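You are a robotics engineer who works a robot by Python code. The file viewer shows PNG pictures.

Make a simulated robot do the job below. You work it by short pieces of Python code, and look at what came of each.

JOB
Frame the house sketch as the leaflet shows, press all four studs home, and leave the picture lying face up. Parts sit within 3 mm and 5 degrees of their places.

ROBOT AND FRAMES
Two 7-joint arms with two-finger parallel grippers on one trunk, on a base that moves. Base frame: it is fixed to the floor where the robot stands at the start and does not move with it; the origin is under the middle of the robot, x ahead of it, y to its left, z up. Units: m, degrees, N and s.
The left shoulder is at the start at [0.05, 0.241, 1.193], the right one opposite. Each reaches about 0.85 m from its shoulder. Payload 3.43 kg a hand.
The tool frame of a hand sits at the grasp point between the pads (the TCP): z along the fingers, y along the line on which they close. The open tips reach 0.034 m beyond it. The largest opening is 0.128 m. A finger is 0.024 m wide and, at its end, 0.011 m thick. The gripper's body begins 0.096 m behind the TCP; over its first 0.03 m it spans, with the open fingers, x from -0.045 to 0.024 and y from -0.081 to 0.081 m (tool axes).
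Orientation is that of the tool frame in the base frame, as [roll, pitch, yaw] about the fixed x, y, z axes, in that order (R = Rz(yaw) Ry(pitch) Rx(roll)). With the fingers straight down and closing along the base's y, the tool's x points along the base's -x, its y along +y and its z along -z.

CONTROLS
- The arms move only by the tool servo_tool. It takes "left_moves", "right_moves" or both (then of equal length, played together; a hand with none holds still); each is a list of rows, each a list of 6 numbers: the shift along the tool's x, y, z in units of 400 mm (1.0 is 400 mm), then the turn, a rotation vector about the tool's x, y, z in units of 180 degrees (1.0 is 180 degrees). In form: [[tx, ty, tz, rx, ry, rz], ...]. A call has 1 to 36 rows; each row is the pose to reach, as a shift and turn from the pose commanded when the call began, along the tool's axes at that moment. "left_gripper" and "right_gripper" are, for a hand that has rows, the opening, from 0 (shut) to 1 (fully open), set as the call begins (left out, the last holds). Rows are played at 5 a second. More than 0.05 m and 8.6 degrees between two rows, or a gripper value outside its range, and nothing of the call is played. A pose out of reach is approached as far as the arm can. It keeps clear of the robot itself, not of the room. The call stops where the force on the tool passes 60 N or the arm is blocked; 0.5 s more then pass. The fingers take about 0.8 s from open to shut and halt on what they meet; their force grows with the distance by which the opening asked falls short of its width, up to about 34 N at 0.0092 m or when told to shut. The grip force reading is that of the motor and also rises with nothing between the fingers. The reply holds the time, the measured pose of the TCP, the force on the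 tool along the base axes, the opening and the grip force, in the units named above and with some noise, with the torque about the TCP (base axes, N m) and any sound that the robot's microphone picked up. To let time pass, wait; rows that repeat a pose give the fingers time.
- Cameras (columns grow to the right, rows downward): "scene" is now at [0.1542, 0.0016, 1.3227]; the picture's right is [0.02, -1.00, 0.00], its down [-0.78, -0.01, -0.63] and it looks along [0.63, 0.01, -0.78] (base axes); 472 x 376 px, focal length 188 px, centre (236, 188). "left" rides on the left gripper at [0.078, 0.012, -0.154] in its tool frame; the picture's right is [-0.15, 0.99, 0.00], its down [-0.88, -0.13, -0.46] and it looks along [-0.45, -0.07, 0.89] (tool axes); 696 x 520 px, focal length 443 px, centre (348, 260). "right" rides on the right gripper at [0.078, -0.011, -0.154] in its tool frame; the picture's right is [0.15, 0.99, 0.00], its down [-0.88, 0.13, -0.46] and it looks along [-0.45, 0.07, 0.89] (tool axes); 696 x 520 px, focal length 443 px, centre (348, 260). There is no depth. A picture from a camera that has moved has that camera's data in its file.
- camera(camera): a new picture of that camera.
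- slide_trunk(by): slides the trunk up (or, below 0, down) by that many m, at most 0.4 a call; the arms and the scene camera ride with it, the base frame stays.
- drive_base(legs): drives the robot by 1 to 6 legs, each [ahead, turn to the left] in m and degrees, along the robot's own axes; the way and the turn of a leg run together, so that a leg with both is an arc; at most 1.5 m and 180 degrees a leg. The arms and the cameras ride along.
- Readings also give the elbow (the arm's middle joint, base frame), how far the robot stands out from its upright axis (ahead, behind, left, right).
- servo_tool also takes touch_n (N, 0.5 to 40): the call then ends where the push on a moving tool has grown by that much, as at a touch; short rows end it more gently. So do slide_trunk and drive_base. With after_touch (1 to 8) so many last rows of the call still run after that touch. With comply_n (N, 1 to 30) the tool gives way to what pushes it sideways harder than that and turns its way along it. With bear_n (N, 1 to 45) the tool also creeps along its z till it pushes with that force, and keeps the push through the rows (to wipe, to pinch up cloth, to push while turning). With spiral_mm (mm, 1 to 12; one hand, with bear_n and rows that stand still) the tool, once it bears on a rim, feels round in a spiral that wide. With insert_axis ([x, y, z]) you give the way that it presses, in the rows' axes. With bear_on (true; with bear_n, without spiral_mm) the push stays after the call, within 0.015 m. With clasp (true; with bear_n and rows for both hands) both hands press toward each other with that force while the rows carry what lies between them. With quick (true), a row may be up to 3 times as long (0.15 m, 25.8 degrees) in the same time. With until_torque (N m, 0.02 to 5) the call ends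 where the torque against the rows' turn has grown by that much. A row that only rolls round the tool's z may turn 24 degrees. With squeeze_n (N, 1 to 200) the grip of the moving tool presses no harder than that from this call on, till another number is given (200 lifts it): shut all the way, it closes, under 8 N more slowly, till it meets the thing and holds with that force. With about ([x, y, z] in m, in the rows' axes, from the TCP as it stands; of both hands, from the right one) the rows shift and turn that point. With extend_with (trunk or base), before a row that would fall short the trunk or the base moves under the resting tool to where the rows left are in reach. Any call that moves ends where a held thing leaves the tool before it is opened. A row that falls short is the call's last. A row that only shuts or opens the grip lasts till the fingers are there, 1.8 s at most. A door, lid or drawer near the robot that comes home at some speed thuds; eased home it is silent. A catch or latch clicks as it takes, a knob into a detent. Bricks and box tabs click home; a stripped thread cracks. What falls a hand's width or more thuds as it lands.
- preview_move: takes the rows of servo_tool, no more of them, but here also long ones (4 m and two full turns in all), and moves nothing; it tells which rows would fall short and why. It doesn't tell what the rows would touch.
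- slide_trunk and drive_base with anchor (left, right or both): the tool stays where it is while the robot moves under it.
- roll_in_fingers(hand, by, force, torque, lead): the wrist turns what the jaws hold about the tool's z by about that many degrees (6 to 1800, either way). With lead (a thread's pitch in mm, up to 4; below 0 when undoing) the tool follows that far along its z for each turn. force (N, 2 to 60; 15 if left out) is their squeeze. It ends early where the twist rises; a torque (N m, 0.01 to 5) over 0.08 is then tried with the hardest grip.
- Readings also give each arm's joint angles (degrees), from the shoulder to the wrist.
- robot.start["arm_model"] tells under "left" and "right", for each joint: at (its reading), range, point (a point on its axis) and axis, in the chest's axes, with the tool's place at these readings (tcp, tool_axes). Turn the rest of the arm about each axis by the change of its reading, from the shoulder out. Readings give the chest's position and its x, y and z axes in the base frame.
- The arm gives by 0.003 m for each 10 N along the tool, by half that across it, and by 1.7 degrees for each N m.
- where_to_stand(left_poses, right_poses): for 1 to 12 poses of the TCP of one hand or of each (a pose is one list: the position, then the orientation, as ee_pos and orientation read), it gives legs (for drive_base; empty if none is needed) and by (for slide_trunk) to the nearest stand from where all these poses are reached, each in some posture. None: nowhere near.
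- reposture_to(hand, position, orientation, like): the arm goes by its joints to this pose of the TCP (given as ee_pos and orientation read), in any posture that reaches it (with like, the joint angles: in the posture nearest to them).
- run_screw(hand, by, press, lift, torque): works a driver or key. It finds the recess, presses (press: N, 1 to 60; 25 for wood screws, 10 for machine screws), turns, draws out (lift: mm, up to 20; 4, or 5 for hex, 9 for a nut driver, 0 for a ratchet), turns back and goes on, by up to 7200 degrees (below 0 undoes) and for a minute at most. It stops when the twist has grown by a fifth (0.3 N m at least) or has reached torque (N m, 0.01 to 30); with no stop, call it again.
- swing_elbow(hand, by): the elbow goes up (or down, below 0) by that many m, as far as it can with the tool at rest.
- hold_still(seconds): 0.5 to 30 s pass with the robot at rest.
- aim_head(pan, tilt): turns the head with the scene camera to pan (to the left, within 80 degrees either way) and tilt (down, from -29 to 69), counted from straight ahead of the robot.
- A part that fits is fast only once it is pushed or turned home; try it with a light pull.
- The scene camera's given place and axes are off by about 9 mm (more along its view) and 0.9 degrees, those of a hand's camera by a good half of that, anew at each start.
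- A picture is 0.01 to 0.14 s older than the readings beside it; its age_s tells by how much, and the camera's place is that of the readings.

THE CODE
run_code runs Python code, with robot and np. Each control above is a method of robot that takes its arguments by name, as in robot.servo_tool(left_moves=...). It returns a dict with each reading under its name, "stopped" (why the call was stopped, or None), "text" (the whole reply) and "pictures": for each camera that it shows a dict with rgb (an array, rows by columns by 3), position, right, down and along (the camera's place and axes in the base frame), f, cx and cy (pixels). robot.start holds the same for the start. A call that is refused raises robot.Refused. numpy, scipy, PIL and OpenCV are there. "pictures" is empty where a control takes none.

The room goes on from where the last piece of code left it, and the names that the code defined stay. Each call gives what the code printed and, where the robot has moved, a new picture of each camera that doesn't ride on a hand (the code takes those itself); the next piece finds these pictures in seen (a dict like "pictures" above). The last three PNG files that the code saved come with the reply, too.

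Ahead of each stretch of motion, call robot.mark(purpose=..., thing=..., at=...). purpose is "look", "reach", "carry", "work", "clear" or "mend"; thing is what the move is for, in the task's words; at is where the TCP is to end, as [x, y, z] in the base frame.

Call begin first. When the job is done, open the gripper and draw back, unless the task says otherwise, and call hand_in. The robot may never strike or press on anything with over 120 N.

Request:
begin()

```text
The code runs in /workdir/runs/start0.
t: 0.0
left_ee_pos: [0.4285, 0.1064, 1.0935]
left_orientation: [179.9, 0.0, 180.0]
left_wrist_force: [0.0, -0.1, -0.1]
left_ft_torque: [0.02, 0.03, 0.01]
left_finger_gap: 0.1278
left_grasp_force: 0.2
left_joint angles: [99.7, 29.3, -77.2, 99.8, 101.8, -105.6, 73.1]
left_elbow: [0.3257, 0.3759, 1.2461]
right_ee_pos: [0.3632, -0.2497, 1.0195]
right_orientation: [180.0, 0.0, 179.9]
right_wrist_force: [0.7, -0.2, -0.1]
right_ft_torque: [-0.02, 0.04, -0.02]
right_finger_gap: 0.128
right_grasp_force: 0.1
right_joint angles: [66.6, 55.3, -49.3, 124.6, -89.2, 114.6, -115.3]
right_elbow: [0.2309, -0.4889, 1.1274]
trunk travel left (down, up): [-0.364, 0.037]
robot x, y, heading: [0.0028, -0.0028, 0.1]
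stands out: [0.473, 0.28, 0.439, 0.558]
chest position: [0.001, -0.0006, 1.1929]
chest axes: [[1.0, 0.0, 0.0], [0.0, 1.0, 0.0], [0.0, 0.0, 1.0]]
head pan, tilt: [1.1, 50.9]
at 0 s; pictures: scene
```

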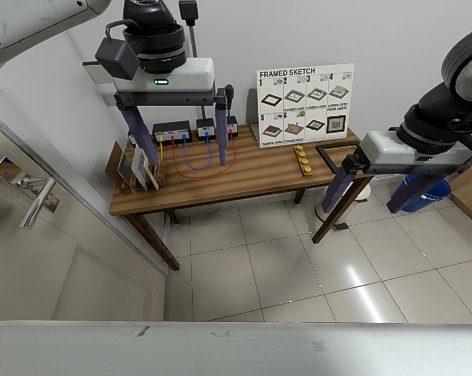

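```python
from PIL import Image
import json
print({k:v for k,v in robot.start.items() if k not in('pictures','text')})
def save(p,name,s=1,box=None):
    im=Image.fromarray(p['rgb'] if isinstance(p,dict) else p)
    if box: im=im.crop(box)
    if s!=1: im=im.resize((int(im.width*s),int(im.height*s)),Image.BICUBIC)
    im.save(name)
P={}
for c in['scene','left','right']:
    r=robot.camera(camera=c); P[c]=r['pictures'][c]
    print({k:v for k,v in P[c].items() if k!='rgb'})
save(P['scene'],'s.png',3);save(P['left'],'l.png',1.5);save(P['right'],'r.png',1.5)
```

```text
{'stopped': None, 't': 0.0, 'left_ee_pos': [0.4285, 0.1064, 1.0935], 'left_orientation': [179.9, 0.0, 180.0], 'left_wrist_force': [0.0, -0.1, -0.1], 'left_ft_torque': [0.02, 0.03, 0.01], 'left_finger_gap': 0.1278, 'left_grasp_force': 0.2, 'left_joint angles': [99.7, 29.3, -77.2, 99.8, 101.8, -105.6, 73.1], 'left_elbow': [0.3257, 0.3759, 1.2461], 'right_ee_pos': [0.3632, -0.2497, 1.0195], 'right_orientation': [180.0, 0.0, 179.9], 'right_wrist_force': [0.7, -0.2, -0.1], 'right_ft_torque': [-0.02, 0.04, -0.02], 'right_finger_gap': 0.128, 'right_grasp_force': 0.1, 'right_joint angles': [66.6, 55.3, -49.3, 124.6, -89.2, 114.6, -115.3], 'right_elbow': [0.2309, -0.4889, 1.1274], 'trunk travel left (down, up)': [-0.364, 0.037], 'robot x, y, heading': [0.0028, -0.0028, 0.1], 'stands out': [0.473, 0.28, 0.439, 0.558], 'chest position': [0.001, -0.0006, 1.1929], 'chest axes': [[1.0, 0.0, 0.0], [0.0, 1.0, 0.0], [0.0, 0.0, 1.0]], 'head pan, tilt': [1.1, 50.9], 'arm_model': {'left': {'at': [99.73, 29.27, -77.24, 99.79, 101.76, -105.58, 73.14], 'range': [[-66.0, 170.0], [-23.0, 147.0], [-147.0, 147.0], [2.0, 144.0], [-164.0, 164.0], [-115.0, 115.0], [-172.0, 172.0]], 'point': [[0.05, 0.1767, 0.0], [0.05, 0.2411, 0.0], [0.13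, 0.2866, 0.0137], [0.3252, 0.3757, 0.0517], [0.3705, 0.294, 0.0814], [0.4276, 0.106, 0.1363], [0.4276, 0.106, 0.0813]], 'axis': [[0.0, -1.0, 0.0], [-0.1691, 0.0, 0.9856], [-0.8598, -0.4889, -0.1475], [0.2713, -0.1926, -0.943], [-0.2802, 0.9215, -0.2688], [-0.9568, -0.2908, 0.0003], [0.0002, 0.0004, 1.0]], 'slides': [False, False, False, False, False, False, False], 'tcp': [0.4276, 0.1059, -0.0997], 'tool_axes': [[-1.0, -0.0008, 0.0002], [-0.0008, 1.0, -0.0004], [-0.0002, -0.0004, -1.0]]}, 'right': {'at': [66.61, 55.34, -49.3, 124.59, -89.15, 114.65, -115.25], 'range': [[-66.0, 170.0], [-23.0, 147.0], [-147.0, 147.0], [2.0, 144.0], [-164.0, 164.0], [-115.0, 115.0], [-172.0, 172.0]], 'point': [[0.05, -0.1768, 0.0], [0.05, -0.2412, 0.0], [0.0985, -0.3176, -0.021], [0.2284, -0.4875, -0.063], [0.2837, -0.4173, -0.0227], [0.3629, -0.2496, 0.0624], [0.3629, -0.2496, 0.0074]], 'axis': [[0.0, -1.0, 0.0], [-0.397, 0.0, -0.9178], [0.522, -0.8225, -0.2258], [-0.1913, -0.3709, 0.9088], [0.388, 0.8219, 0.4171], [-0.9043, 0.4268, 0.0001], [-0.0001, 0.0001, -1.0]], 'slides': [False, False, False, False, False, False, False], 'tcp': [0.3629, -0.2496, -0.1736], 'tool_axes': [[-1.0, 0.0003, 0.0001], [0.0003, 1.0, 0.0001], [-0.0001, 0.0001, -1.0]]}}}
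{'position': array([0.1542, 0.0016, 1.3227]), 'right': array([ 0.0187, -0.9998,  0.    ]), 'down': array([-0.7764, -0.0145, -0.6301]), 'along': array([ 0.63  ,  0.0118, -0.7765]), 'f': 187.9, 'cx': 236.0, 'cy': 188.0, 'age_s': 0.038}
{'position': array([0.351 , 0.1182, 1.2484]), 'right': array([1.446e-01, 9.894e-01, 3.000e-04]), 'down': array([ 0.8803, -0.1288,  0.4565]), 'along': array([ 0.4517, -0.0658, -0.8898]), 'f': 443.4, 'cx': 348.0, 'cy': 260.0, 'age_s': 0.042}
{'position': array([ 0.287 , -0.2596,  1.1729]), 'right': array([-0.1456,  0.9894, -0.0012]), 'down': array([0.8811, 0.1302, 0.4547]), 'along': array([ 0.45  ,  0.0651, -0.8906]), 'f': 443.4, 'cx': 348.0, 'cy': 260.0, 'age_s': 0.031}
at 0 s; pictures: s.png, l.png, r.png
```

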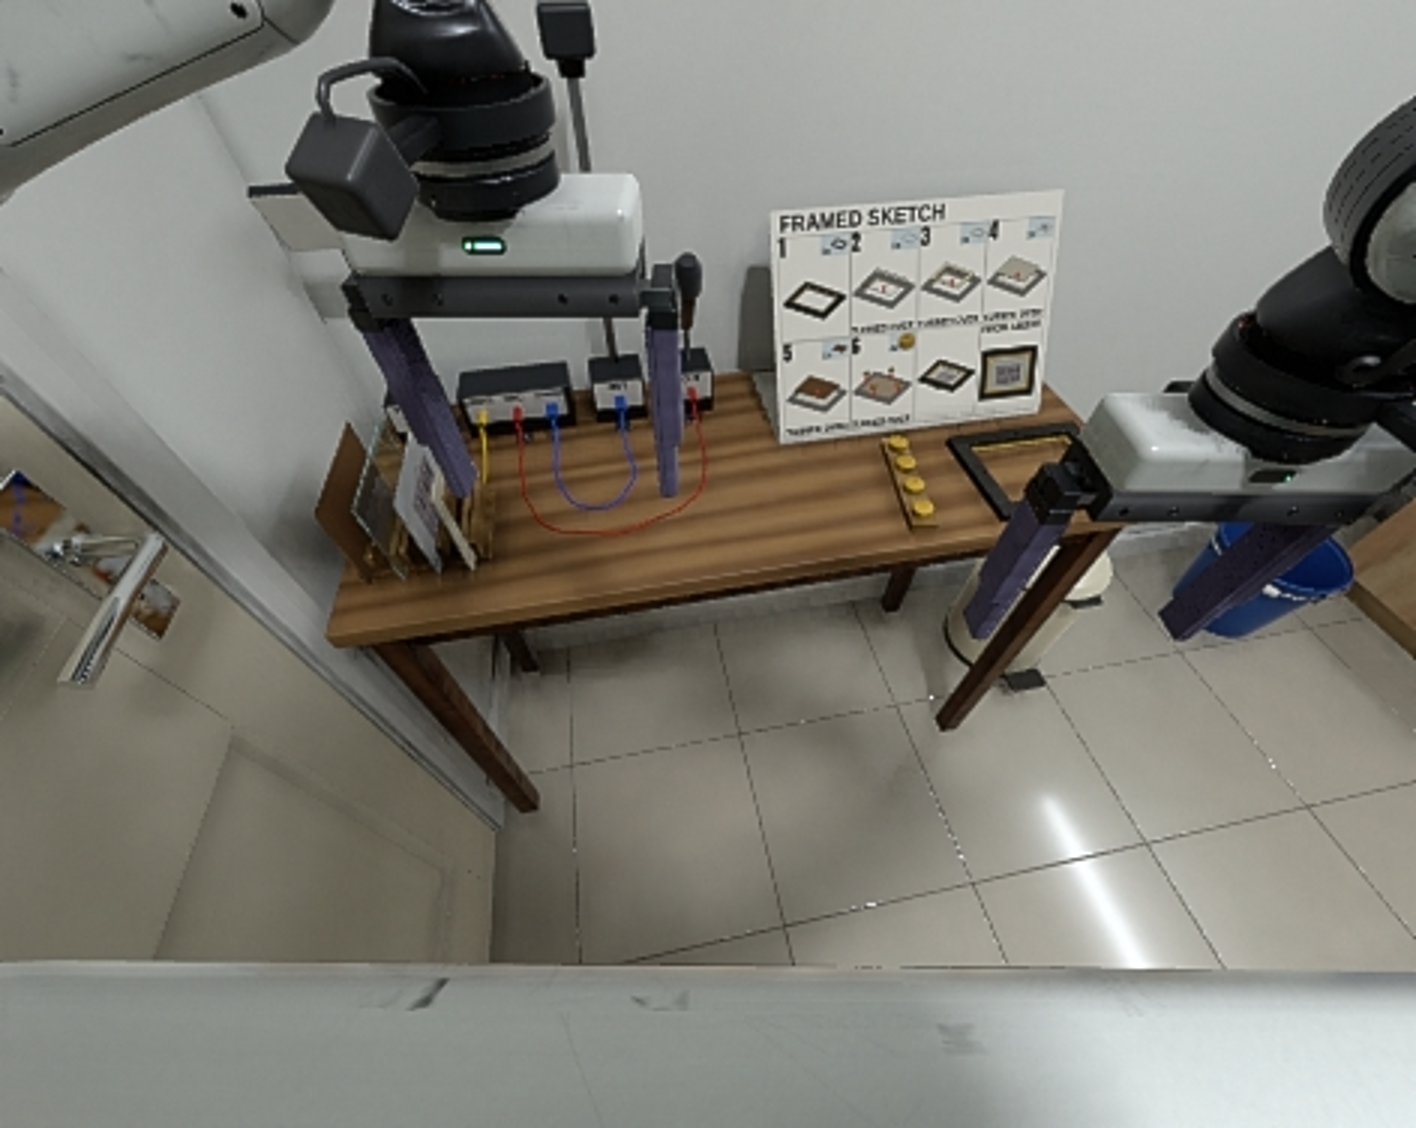

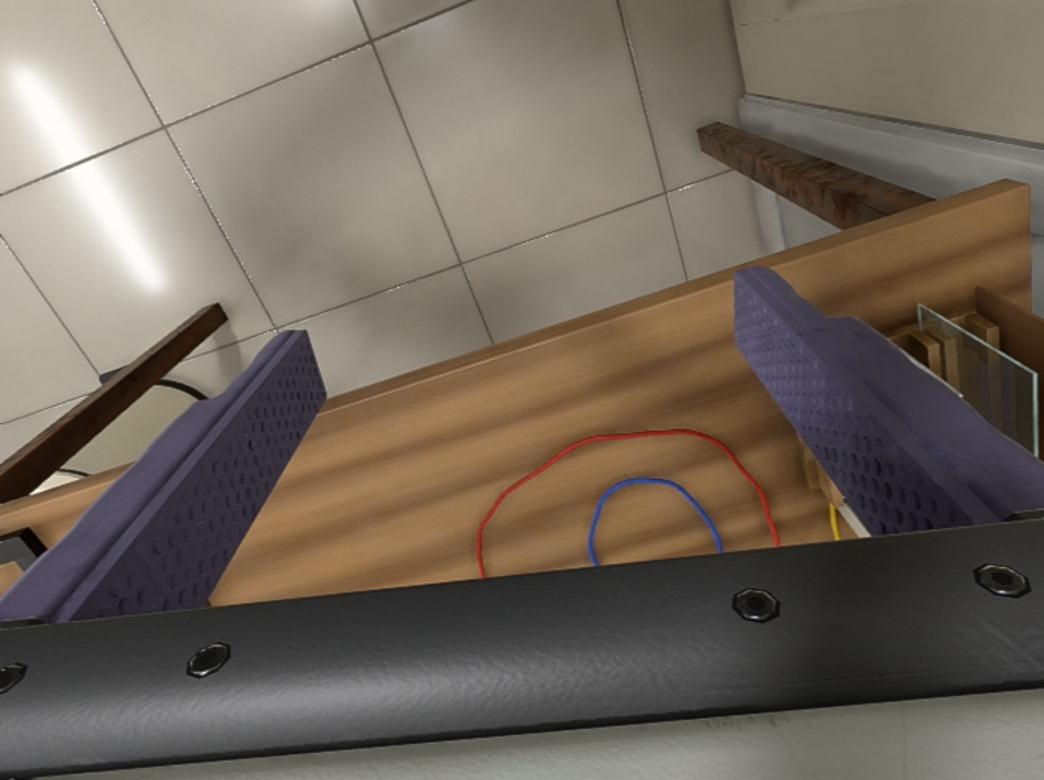

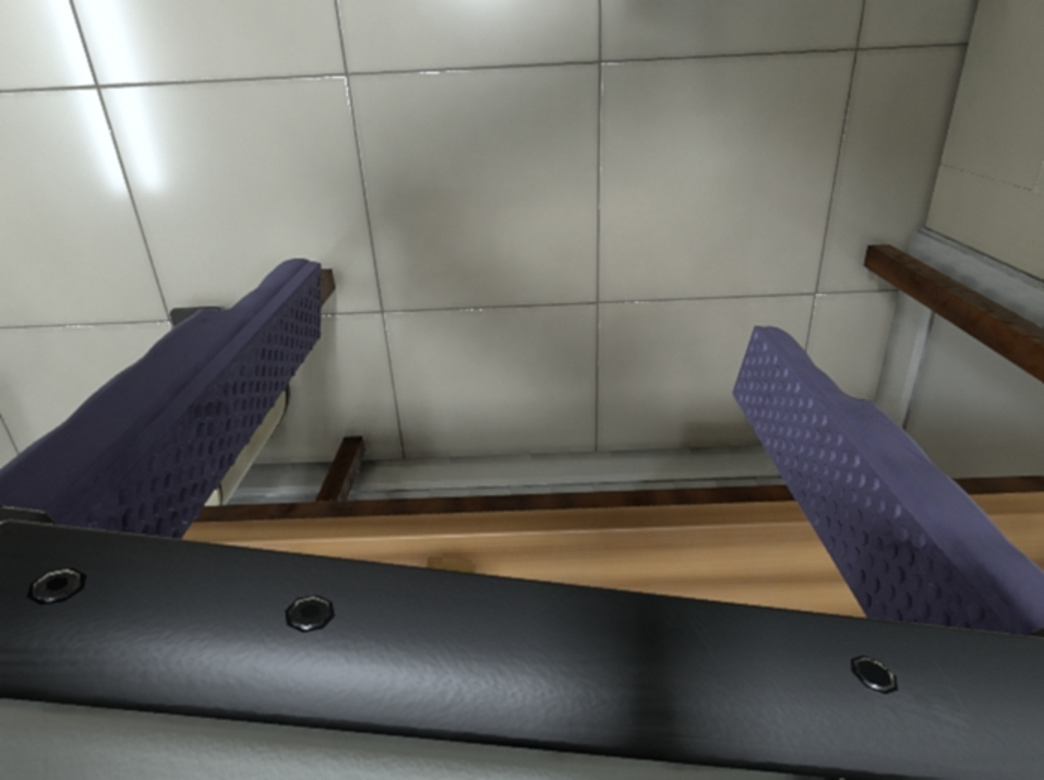

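```python
def avg(c,n=8):
    ps=[robot.camera(camera=c)['pictures'][c] for _ in range(n)]
    p=dict(ps[-1]); p['rgb']=np.clip(np.mean([q['rgb'].astype(float) for q in ps],0),0,255).round().astype(np.uint8)
    for k in['position','right','down','along']: p[k]=np.mean([q[k] for q in ps],0)
    return p
S0=avg('scene',12)
save(S0,'a.png',9,(245,55,375,185))
save(S0,'b.png',9,(95,105,245,215))
print(robot.camera(camera='scene')['text'])
```

```text
taken
at 0 s; pictures: a.png, b.png
```

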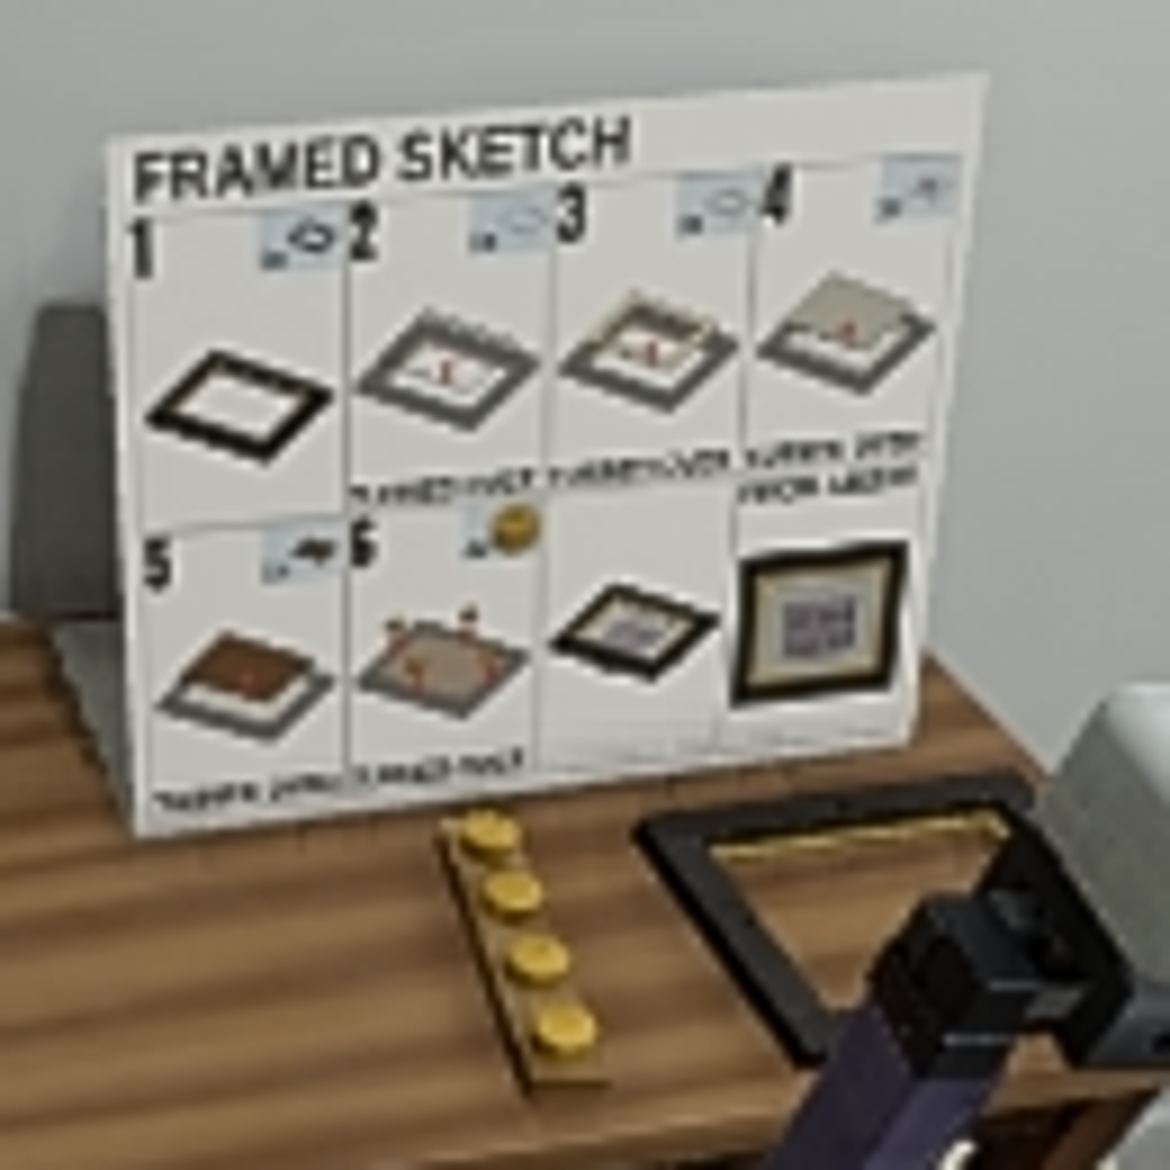

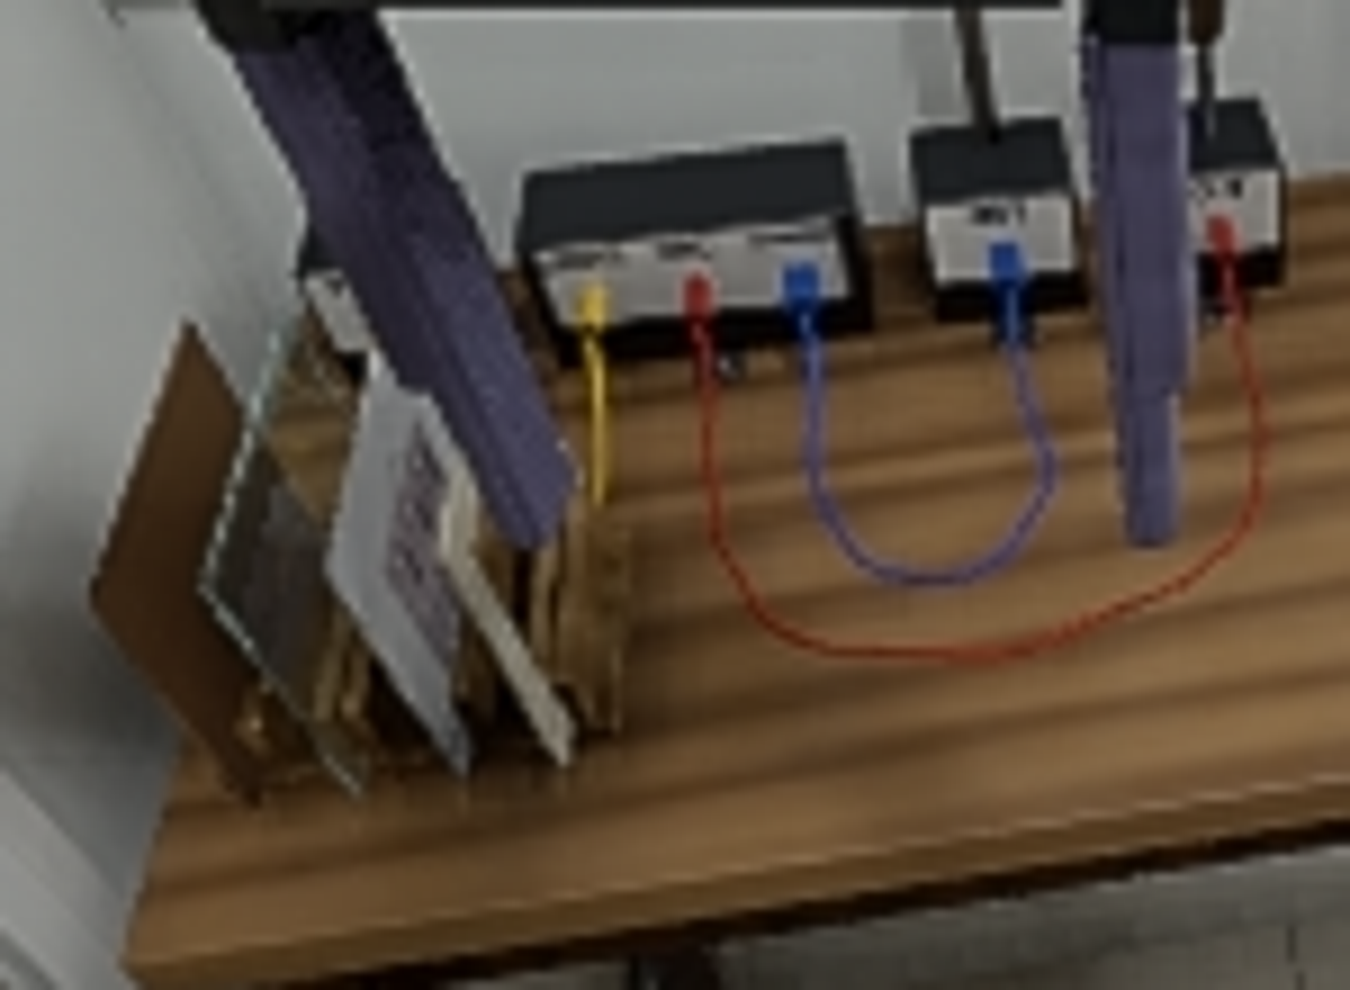

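```python
np.set_printoptions(precision=4,suppress=True,linewidth=150)
def ray(p,u,v):
    d=np.array(p['along'])+np.array(p['right'])*(u-p['cx'])/p['f']+np.array(p['down'])*(v-p['cy'])/p['f']
    return np.array(p['position']),d/np.linalg.norm(d)
def onz(p,u,v,z):
    o,d=ray(p,u,v); return o+d*(z-o[2])/d[2]
def proj(p,X):
    X=np.asarray(X,float)-p['position']; z=X@p['along']
    return np.stack([p['cx']+p['f']*(X@p['right'])/z,p['cy']+p['f']*(X@p['down'])/z],-1)
def tri(*obs):
    A=np.zeros((3,3));b=np.zeros(3);rs=[ray(*o) for o in obs]
    for o,d in rs:
        M=np.eye(3)-np.outer(d,d);A+=M;b+=M@o
    X=np.linalg.solve(A,b)
    return X,[round(float(np.linalg.norm(np.cross(X-o,d))),4) for o,d in rs]
L0=avg('left');R0=avg('right')
print('corner',tri((S0,328/3,637/3),(L0,1029/1.5,186/1.5)))
print('leg',tri((S0,533/3,813/3),(L0,718/1.5,123/1.5)),onz(S0,533/3,813/3,0),onz(L0,718/1.5,123/1.5,0),onz(R0,888/1.5,245/1.5,0))
print('glass top near',tri((S0,95+203/9,105+587/9),(L0,1036/1.5,372/1.5)))
print('glass bot near',tri((S0,95+358/9,105+797/9),(L0,919/1.5,305/1.5)))
for z in(0.72,0.75):
  print(z)
  for n,(u,v) in dict(FL=(328,637),FR=(1110,520),BR=(1045,383),Bm=(735,372),leafL=(780,443),leafR=(1040,413),frFL=(947,442),frNL=(1003,520),frFR=(1075,421),stud1=(898,443),stud4=(922,508),red=(600,535),rack=(490,558)).items(): print(n,onz(S0,u/3,v/3,z))
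save(L0,'a.png',4,(496,160,696,380))
```

```text
corner (array([0.4868, 0.4484, 0.7713]), [0.006, 0.006])
leg (array([ 0.5368,  0.4552, -0.1285]), [0.0192, 0.0192]) [0.5069 0.3976 0.    ] [0.515 0.441 0.   ] [0.4975 0.4287 0.    ]
glass top near (array([0.5537, 0.3775, 0.9094]), [0.0039, 0.0039])
glass bot near (array([0.5631, 0.3829, 0.7777]), [0.0039, 0.0039])
0.72
FL [0.5172 0.482  0.72  ]
FR [ 0.7375 -0.5785  0.72  ]
BR [ 1.0889 -0.6085  0.72  ]
Bm [ 1.1146 -0.0318  0.72  ]
leafL [ 0.9052 -0.1044  0.72  ]
leafR [ 0.9962 -0.5668  0.72  ]
frFL [ 0.913  -0.3834  0.72  ]
frNL [ 0.7346 -0.4213  0.72  ]
frFR [ 0.9743 -0.6195  0.72  ]
stud1 [ 0.9089 -0.3011  0.72  ]
stud4 [ 0.7572 -0.3077  0.72  ]
red [0.6939 0.1669 0.72  ]
rack [0.6483 0.3137 0.72  ]
0.75
FL [0.4991 0.458  0.75  ]
FR [ 0.7085 -0.5496  0.75  ]
BR [ 1.0424 -0.5782  0.75  ]
Bm [ 1.0668 -0.0301  0.75  ]
leafL [ 0.8678 -0.0991  0.75  ]
leafR [ 0.9543 -0.5385  0.75  ]
frFL [ 0.8753 -0.3643  0.75  ]
frNL [ 0.7057 -0.4002  0.75  ]
frFR [ 0.9335 -0.5886  0.75  ]
stud1 [ 0.8713 -0.286   0.75  ]
stud4 [ 0.7272 -0.2923  0.75  ]
red [0.6671 0.1587 0.75  ]
rack [0.6237 0.2982 0.75  ]
at 0 s; pictures: a.png
```

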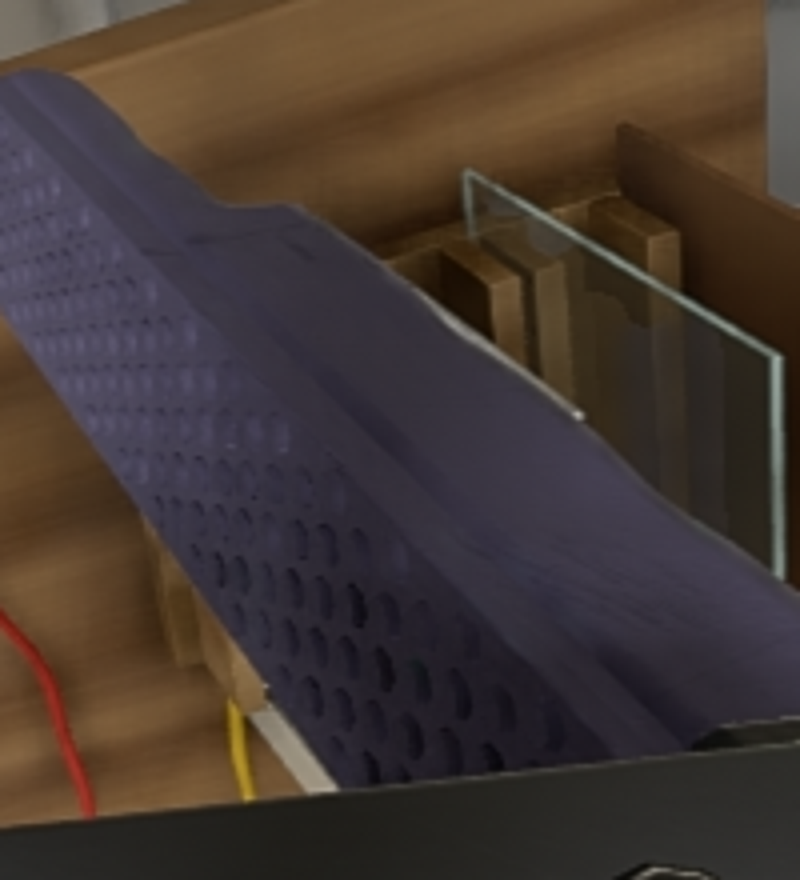

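```python
for n,p,s,pts in[('R door',R0,1.5,[(925,228),(985,0)]),('R skirt',R0,1.5,[(908,240),(875,440)]),('R back',R0,1.5,[(400,459),(860,446)]),('R tile',R0,1.5,[(860,45),(815,295),(600,302),(382,312),(601,62),(345,75)]),('L door',L0,1.5,[(743,95),(727,0)]),('L tile',L0,1.5,[(665,193),(462,264),(372,42),(165,127)]),('S door',S0,3,[(497,828),(490,965)]),('S tile',S0,3,[(572,766),(738,733),(897,703),(783,925),(972,884)])]:
    print(n,[onz(p,u/s,v/s,0)[:2] for u,v in pts])
save(S0,'a.png',5,(0,0,220,330))
save(R0,'b.png',3,(496,0,696,380))
save(L0,'c.png',4,(446,0,696,260))
```

```text
R door [array([0.4593, 0.4812]), array([0.1168, 0.4266])]
R skirt [array([0.4838, 0.4602]), array([0.8877, 0.5615])]
R back [array([ 1.0772, -0.4027]), array([0.9061, 0.5364])]
R tile [array([0.2027, 0.2611]), array([0.606 , 0.3322]), array([ 0.6772, -0.0574]), array([ 0.756 , -0.4565]), array([ 0.2851, -0.135 ]), array([ 0.3628, -0.5353])]
L door [array([0.4759, 0.4841]), array([0.3295, 0.4576])]
L tile [array([0.6215, 0.3436]), array([ 0.6987, -0.0489]), array([ 0.3051, -0.1268]), array([ 0.3813, -0.5185])]
S door [array([0.4744, 0.4697]), array([0.2303, 0.4208])]
S tile [array([0.6125, 0.3286]), array([ 0.6998, -0.0611]), array([ 0.7856, -0.4625]), array([ 0.3058, -0.1447]), array([ 0.3851, -0.5403])]
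at 0 s; pictures: a.png, b.png, c.png
```

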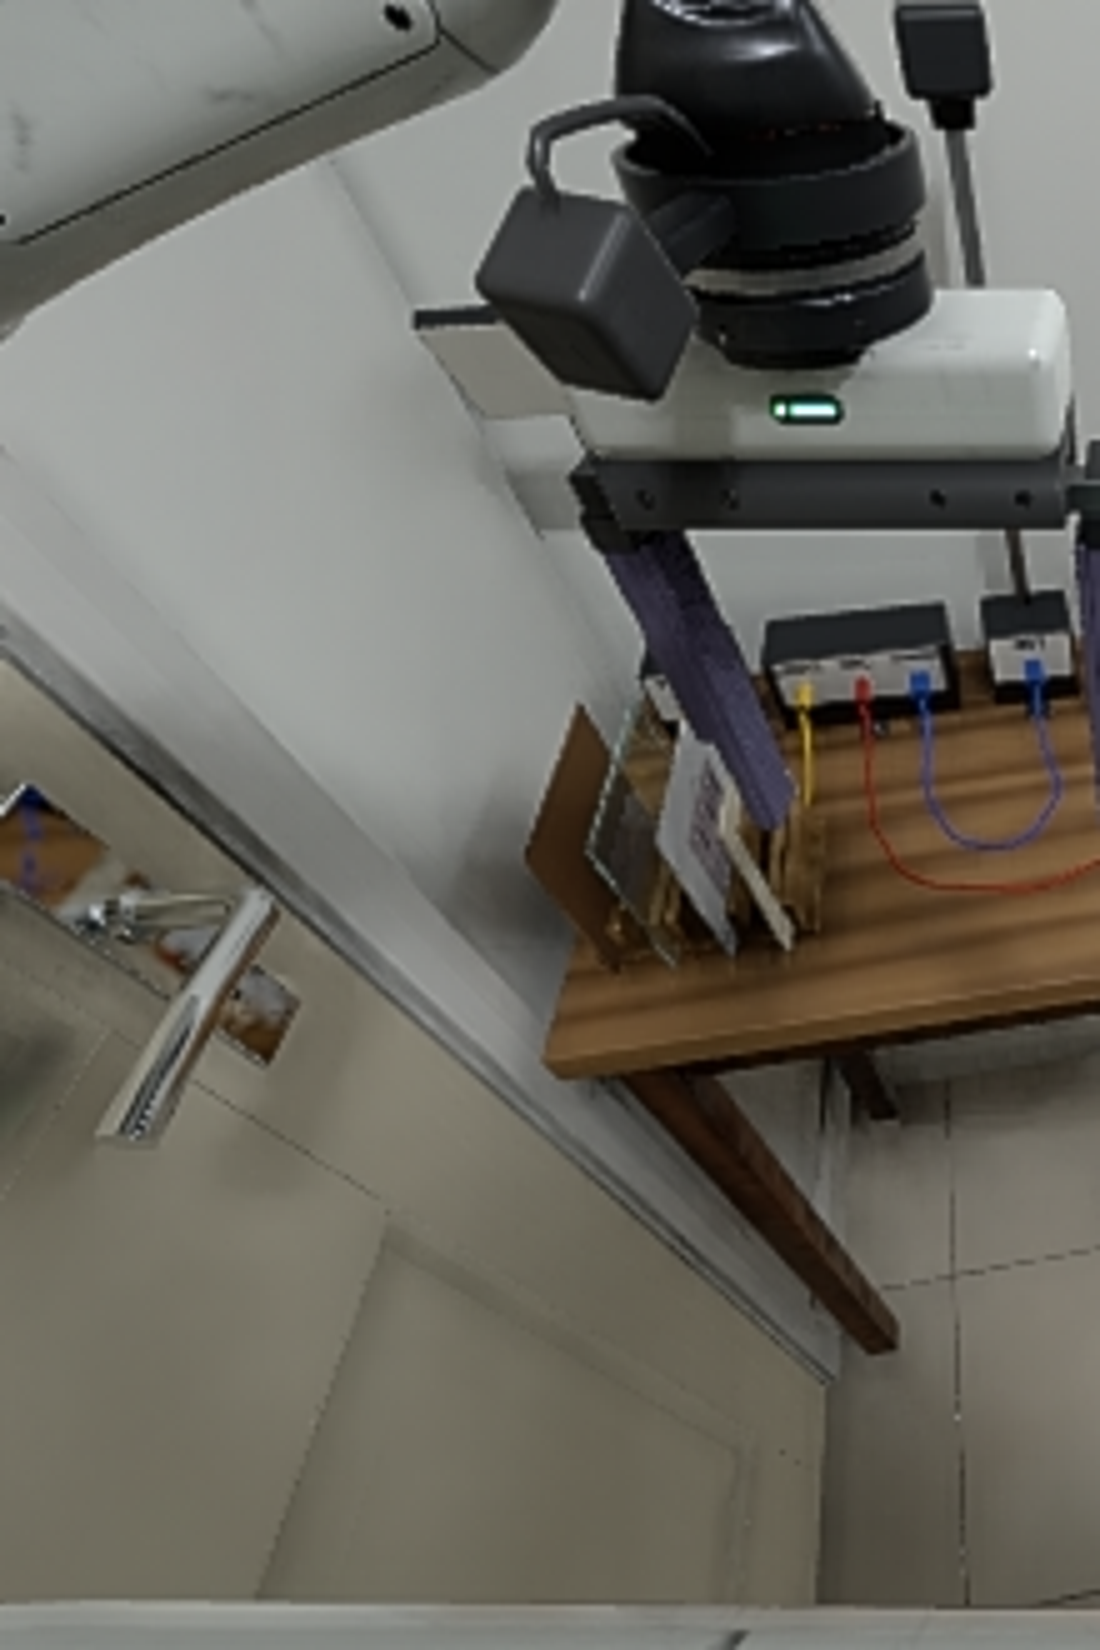

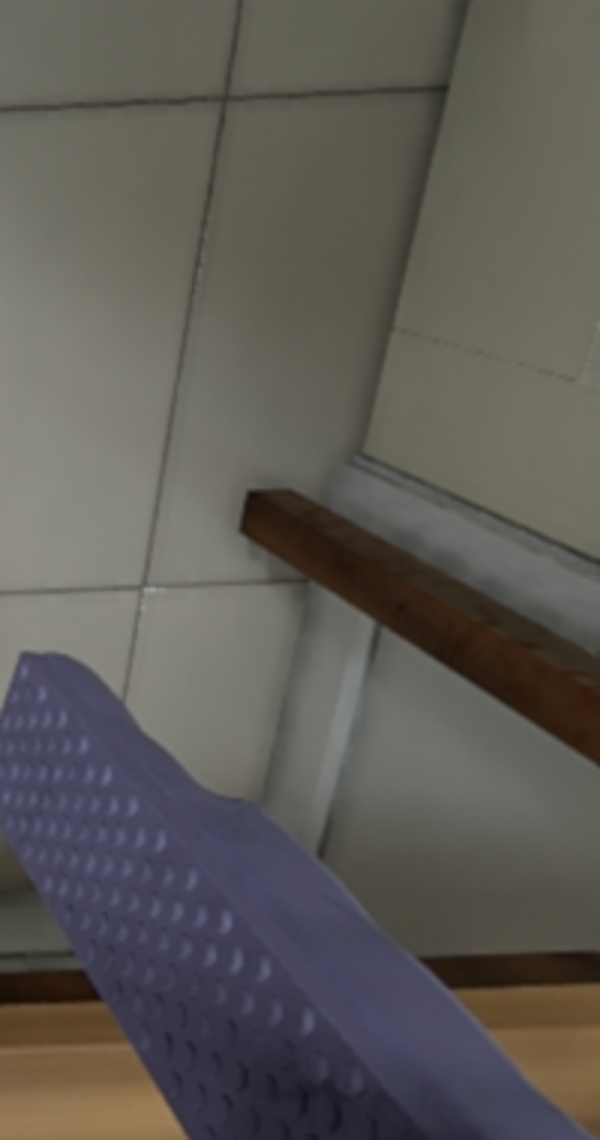

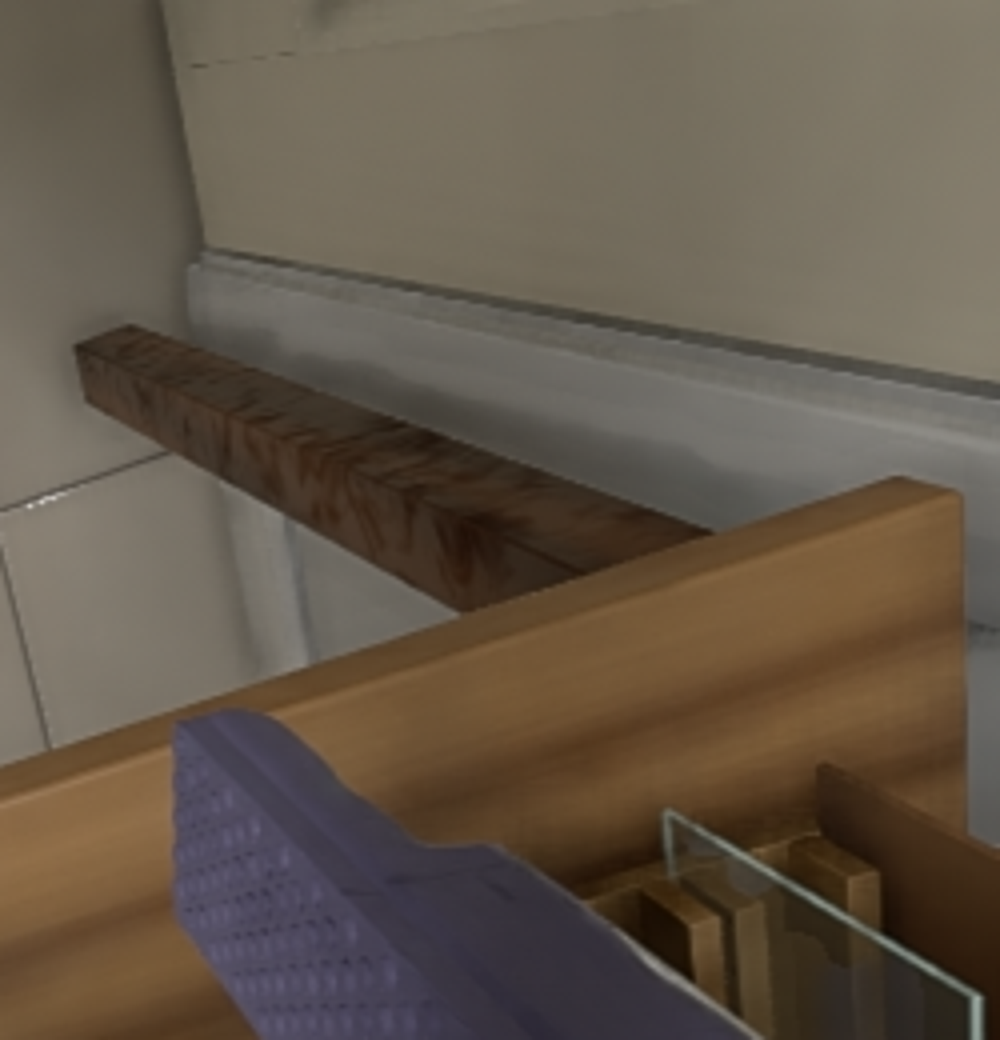

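```python
robot.mark(purpose='look',thing='floor to the right, before driving',at=[0.3632,-0.2497,1.0195])
r=robot.aim_head(pan=-70,tilt=45)
print(r['text'])
S1=avg('scene',6);save(S1,'a.png',3)
```

```text
t: 1.8
left_ee_pos: [0.4285, 0.1064, 1.0935]
left_orientation: [179.9, 0.0, 180.0]
left_wrist_force: [-0.2, 0.0, 0.5]
left_ft_torque: [-0.02, -0.02, 0.0]
left_finger_gap: 0.1278
left_grasp_force: 0.0
left_joint angles: [99.7, 29.3, -77.2, 99.8, 101.8, -105.6, 73.1]
left_elbow: [0.3257, 0.3759, 1.2461]
right_ee_pos: [0.3632, -0.2496, 1.0195]
right_orientation: [180.0, 0.0, 179.9]
right_wrist_force: [0.1, -0.5, -0.4]
right_ft_torque: [0.0, 0.02, 0.01]
right_finger_gap: 0.128
right_grasp_force: 0.1
right_joint angles: [66.6, 55.3, -49.3, 124.6, -89.1, 114.6, -115.3]
right_elbow: [0.2309, -0.4889, 1.1274]
trunk travel left (down, up): [-0.364, 0.037]
robot x, y, heading: [0.0028, -0.0028, 0.1]
stands out: [0.473, 0.28, 0.439, 0.558]
chest position: [0.001, -0.0006, 1.1929]
chest axes: [[1.0, 0.0, 0.0], [0.0, 1.0, 0.0], [0.0, 0.0, 1.0]]
head pan, tilt: [-70.0, 45.0]
at 2 s; pictures: scene, a.png
```

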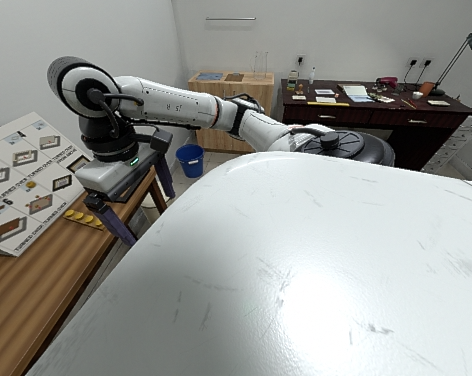

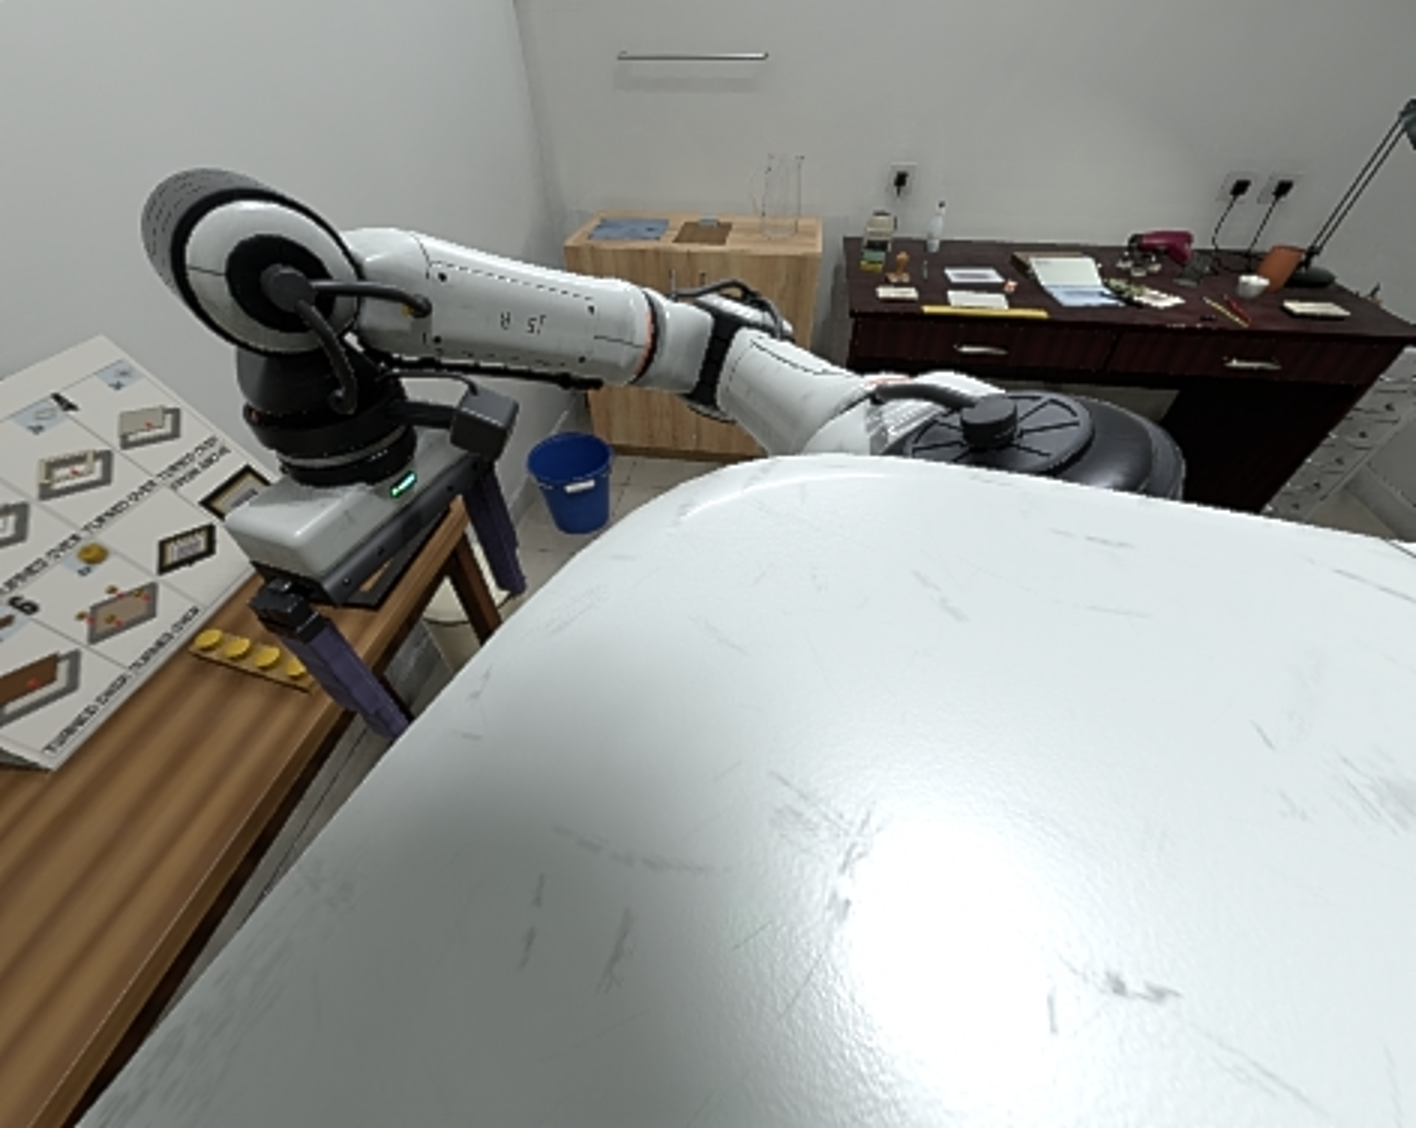

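```python
from scipy.spatial.transform import Rotation as Rot, Slerp
from scipy.optimize import least_squares
AM=robot.start['arm_model']
def Rv(ax,deg): return Rot.from_rotvec(np.array(ax,float)/np.linalg.norm(ax)*np.radians(deg)).as_matrix()
def rod(k,a):
    K=np.array([[0,-k[2],k[1]],[k[2],0,-k[0]],[-k[1],k[0],0]]);return np.eye(3)+np.sin(a)*K+(1-np.cos(a))*K@K
MD={h:dict(at=np.array(AM[h]['at']),P=np.array(AM[h]['point']),A=np.array([np.array(a)/np.linalg.norm(a) for a in AM[h]['axis']]),tcp=np.array(AM[h]['tcp']),R=np.array(AM[h]['tool_axes']).T,rg=np.array(AM[h]['range'])) for h in AM}
def fk(h,q,jac=False):
    m=MD[h];R=np.eye(3);t=np.zeros(3);Ps=[];As=[]
    for i in range(7):
        Ps.append(R@m['P'][i]+t);As.append(R@m['A'][i])
        Ri=rod(m['A'][i],np.radians(q[i]-m['at'][i]))
        t=t+R@(m['P'][i]-Ri@m['P'][i]);R=R@Ri
    p=R@m['tcp']+t;Rt=R@m['R']
    if jac:
        J=np.array([np.r_[np.cross(a,p-o),a] for a,o in zip(As,Ps)]).T
        return p,Rt,Ps,J
    return p,Rt,Ps
def ik(h,p,R,q0,it=60,cent=0.0):
    q=np.array(q0,float);rg=MD[h]['rg']
    for k in range(it):
        pp,RR,Ps,J=fk(h,q,True)
        e=np.r_[p-pp,0.3*Rot.from_matrix(R@RR.T).as_rotvec()];J=J.copy();J[3:]*=0.3
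        if np.linalg.norm(e)<1e-5 and (cent==0 or k>it-10): break
        Jp=J.T@np.linalg.inv(J@J.T+1e-5*np.eye(6))
        dq=np.degrees(Jp@e)
        if cent and k<it-10:
            s=(q-rg.mean(1))/(rg[:,1]-rg[:,0])*2
            dq+=(np.eye(7)-Jp@J)@(-cent*s**7)
        dq*=min(1,15/max(1e-9,np.abs(dq).max()))
        q=np.clip(q+dq,rg[:,0],rg[:,1])
    return q,np.linalg.norm(e),Ps
TH=11.2; RW=Rv([0,0,1],TH)   # room -> base
DOWN=np.diag([-1.,1,-1])
def tool(z,y):
    z=np.array(z,float);z/=np.linalg.norm(z);y=np.array(y,float);y-=z*(y@z);y/=np.linalg.norm(y);return np.c_[np.cross(y,z),y,z]
def sim(h,q,keys,chest,verbose=True):
    # keys in room coords, robot square to room
    p0,R0,_=fk(h,q);p0=p0+chest;rg=MD[h]['rg']
    for n,p,R in keys:
        sl=Slerp([0,1],Rot.from_matrix([R0,R]));worst=0;mv=-9;mm=999
        for s in np.linspace(0,1,13)[1:]:
            q,e,Ps=ik(h,p0+(np.array(p)-p0)*s-chest,sl(s).as_matrix(),q,it=25,cent=6)
            worst=max(worst,e);mv=max(mv,(Ps[3]+chest)[1]);mm=min(mm,np.minimum(q-rg[:,0],rg[:,1]-q).min())
        if verbose: print(h,n,'err %.4f margin %.0f'%(worst,mm),q.round(0),'elb',(Ps[3]+chest).round(2),'maxv %.2f'%mv,'wr',(Ps[5]+chest).round(2))
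        p0,R0=np.array(p),R
    return q
for chest in([0.16,-0.24,1.19],[0.16,-0.24,1.10]):
    chest=np.array(chest);print(chest)
    for sk in(0,25):
        Sk=Rv([0,1,0],-sk)
        Rr=DOWN@Sk; Rp=Rv([0,1,0],-40)@Rv([0,0,1],-90)@DOWN@Sk
        print('skew',sk,Rr[:,2])
        sim('left',MD['left']['at'],[('ho',[0.62,-0.33,1.12],tool([0,-1,0],[0,0,-1])),('set',[0.7,-0.37,0.795],DOWN),('up',[0.68,-0.2,0.95],DOWN),('rack',[0.70,0.30,0.93],Rr),('lift',[0.70,0.28,1.08],Rr),('pl',[0.66,-0.27,0.9],Rp),('rel',[0.6,-0.27,0.81],Rp)],chest)
    sim('right',MD['right']['at'],[('grasp',[0.69,-0.73,0.795],DOWN),('ho',[0.62,-0.38,0.92],tool([0,1,0],[0,0,1])),('stud',[0.7,-0.43,0.8],DOWN),('edge',[0.53,-0.3,0.77],tool([1,0.5,0],[0,0,1]))],chest)
```

```text
[ 0.16 -0.24  1.19]
skew 0 [ 0.  0. -1.]
left ho err 0.0000 margin 19 [ 48.  24. -46.  99. 115. -44.  36.] elb [0.43 0.11 1.01] maxv 0.18 wr [ 0.62 -0.09  1.12]
left set err 0.1591 margin 1 [ 72. -21. -90.  17.  76. -77.  46.] elb [ 0.47 -0.14  1.1 ] maxv 0.11 wr [ 0.74 -0.25  1.01]
left up err 1.2127 margin 0 [ 170.  -23.  -76.    2.   84.  -84. -172.] elb [ 0.25 -0.14  1.46] maxv -0.13 wr [ 0.3  -0.25  1.74]
left rack err 1.2981 margin 0 [ 170.  -23.  -61.    2.   94.  -81. -172.] elb [ 0.25 -0.14  1.47] maxv -0.13 wr [ 0.3  -0.25  1.74]
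left lift err 1.2645 margin 0 [ 170.  -23.  -45.    2.  106. -114. -172.] elb [ 0.24 -0.13  1.47] maxv -0.13 wr [ 0.3  -0.24  1.74]
left pl err 1.2445 margin 0 [ 170.  -23.  -59.    2.   87. -114. -172.] elb [ 0.25 -0.14  1.47] maxv -0.13 wr [ 0.3  -0.25  1.74]
left rel err 1.0991 margin 0 [ 170.  -23.  -38.    2.  103. -115. -172.] elb [ 0.24 -0.13  1.47] maxv -0.13 wr [ 0.3  -0.24  1.74]
skew 25 [ 0.4226  0.     -0.9063]
left ho err 0.0000 margin 19 [ 48.  24. -46.  99. 115. -44.  36.] elb [0.43 0.11 1.01] maxv 0.18 wr [ 0.62 -0.09  1.12]
left set err 0.1591 margin 1 [ 72. -21. -90.  17.  76. -77.  46.] elb [ 0.47 -0.14  1.1 ] maxv 0.11 wr [ 0.74 -0.25  1.01]
left up err 1.2127 margin 0 [ 170.  -23.  -76.    2.   84.  -84. -172.] elb [ 0.25 -0.14  1.46] maxv -0.13 wr [ 0.3  -0.25  1.74]
left rack err 1.3175 margin 0 [ 170.  -23.  -57.    2.   99.  -81. -172.] elb [ 0.25 -0.14  1.47] maxv -0.13 wr [ 0.3  -0.25  1.74]
left lift err 1.2801 margin 0 [ 170.  -23.  -49.    2.  102. -115. -172.] elb [ 0.25 -0.13  1.47] maxv -0.13 wr [ 0.3  -0.24  1.74]
left pl err 1.2811 margin 0 [ 170.  -23.  -57.    2.   90.  -83. -172.] elb [ 0.25 -0.14  1.47] maxv -0.13 wr [ 0.3  -0.25  1.74]
left rel err 1.0877 margin 0 [ 170.  -23.  -62.    2.   81. -103. -172.] elb [ 0.25 -0.14  1.47] maxv -0.13 wr [ 0.3  -0.25  1.74]
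right grasp err 0.0373 margin 0 [  72.   52.  -90.   53.  -90.   72. -172.] elb [ 0.41 -0.71  1.13] maxv -0.71 wr [ 0.69 -0.73  1.03]
right ho err 0.0479 margin 0 [  19.   14.    6.   75.  -78.  100. -172.] elb [ 0.32 -0.56  0.91] maxv -0.56 wr [ 0.62 -0.62  0.92]
right stud err 0.0070 margin 0 [  68.   30.  -82.   72. -107.   81. -137.] elb [ 0.47 -0.62  1.09] maxv -0.58 wr [ 0.7  -0.43  1.04]
right edge err 0.0000 margin 10 [ -15.   27.  -48.   95. -127.  -34. -131.] elb [ 0.15 -0.61  0.91] maxv -0.60 wr [ 0.32 -0.41  0.77]
[ 0.16 -0.24  1.1 ]
skew 0 [ 0.  0. -1.]
left ho err 0.0000 margin 19 [ 59.  24. -45. 100. 113. -45.  50.] elb [0.47 0.11 0.96] maxv 0.18 wr [ 0.62 -0.09  1.12]
left set err 0.1380 margin 0 [ 82. -23. -89.   2.  86. -83.  24.] elb [ 0.49 -0.14  1.06] maxv 0.11 wr [ 0.76 -0.25  1.03]
left up err 1.1196 margin 0 [ 98. -23. -91.   2.  81. -96. -68.] elb [ 0.48 -0.14  1.14] maxv -0.14 wr [ 0.76 -0.25  1.18]
left rack err 1.1965 margin 0 [ 170.  -23.  -69.    2.   98. -115. -172.] elb [ 0.25 -0.14  1.38] maxv -0.13 wr [ 0.3  -0.25  1.65]
left lift err 1.2617 margin 0 [ 170.  -23.  -68.    2.   95. -115. -172.] elb [ 0.25 -0.14  1.38] maxv -0.13 wr [ 0.3  -0.25  1.65]
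left pl err 1.2348 margin 0 [ 170.  -23.  -54.    2.  101. -115. -172.] elb [ 0.25 -0.13  1.38] maxv -0.13 wr [ 0.3  -0.25  1.65]
left rel err 1.0435 margin 0 [ 170.  -23.  -64.    2.   87.  -77. -172.] elb [ 0.25 -0.14  1.38] maxv -0.13 wr [ 0.3  -0.25  1.65]
skew 25 [ 0.4226  0.     -0.9063]
left ho err 0.0000 margin 19 [ 59.  24. -45. 100. 113. -45.  50.] elb [0.47 0.11 0.96] maxv 0.18 wr [ 0.62 -0.09  1.12]
left set err 0.1380 margin 0 [ 82. -23. -89.   2.  86. -83.  24.] elb [ 0.49 -0.14  1.06] maxv 0.11 wr [ 0.76 -0.25  1.03]
left up err 1.1196 margin 0 [ 98. -23. -91.   2.  81. -96. -68.] elb [ 0.48 -0.14  1.14] maxv -0.14 wr [ 0.76 -0.25  1.18]
left rack err 1.2055 margin 0 [ 170.  -23.  -73.    2.   96. -115. -172.] elb [ 0.25 -0.14  1.37] maxv -0.13 wr [ 0.3  -0.25  1.65]
left lift err 1.2367 margin 0 [ 170.  -23.  -74.    2.   90. -115. -172.] elb [ 0.25 -0.14  1.37] maxv -0.13 wr [ 0.3  -0.25  1.65]
left pl err 1.2939 margin 0 [ 170.  -23.  -72.    2.   87. -114. -172.] elb [ 0.25 -0.14  1.37] maxv -0.13 wr [ 0.3  -0.25  1.65]
left rel err 1.0657 margin 0 [ 170.  -23.  -63.    2.   94.  -75. -172.] elb [ 0.25 -0.14  1.38] maxv -0.13 wr [ 0.3  -0.25  1.65]
right grasp err 0.0204 margin 0 [  83.   57.  -92.   61.  -89.   81. -172.] elb [ 0.39 -0.73  1.08] maxv -0.73 wr [ 0.69 -0.73  1.03]
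right ho err 0.0217 margin 0 [  21.   25.   -2.   88.  -65.   90. -162.] elb [ 0.33 -0.61  0.84] maxv -0.61 wr [ 0.62 -0.62  0.92]
right stud err 0.0000 margin 12 [  79.   33.  -84.   79.  -99.   88. -134.] elb [ 0.48 -0.63  1.05] maxv -0.62 wr [ 0.7  -0.43  1.04]
right edge err 0.0000 margin 5 [ -29.   20.  -31.  116. -131.  -13. -137.] elb [ 0.08 -0.58  0.83] maxv -0.56 wr [ 0.32 -0.41  0.77]
at 2 s; pictures: none, as the robot has not moved
```

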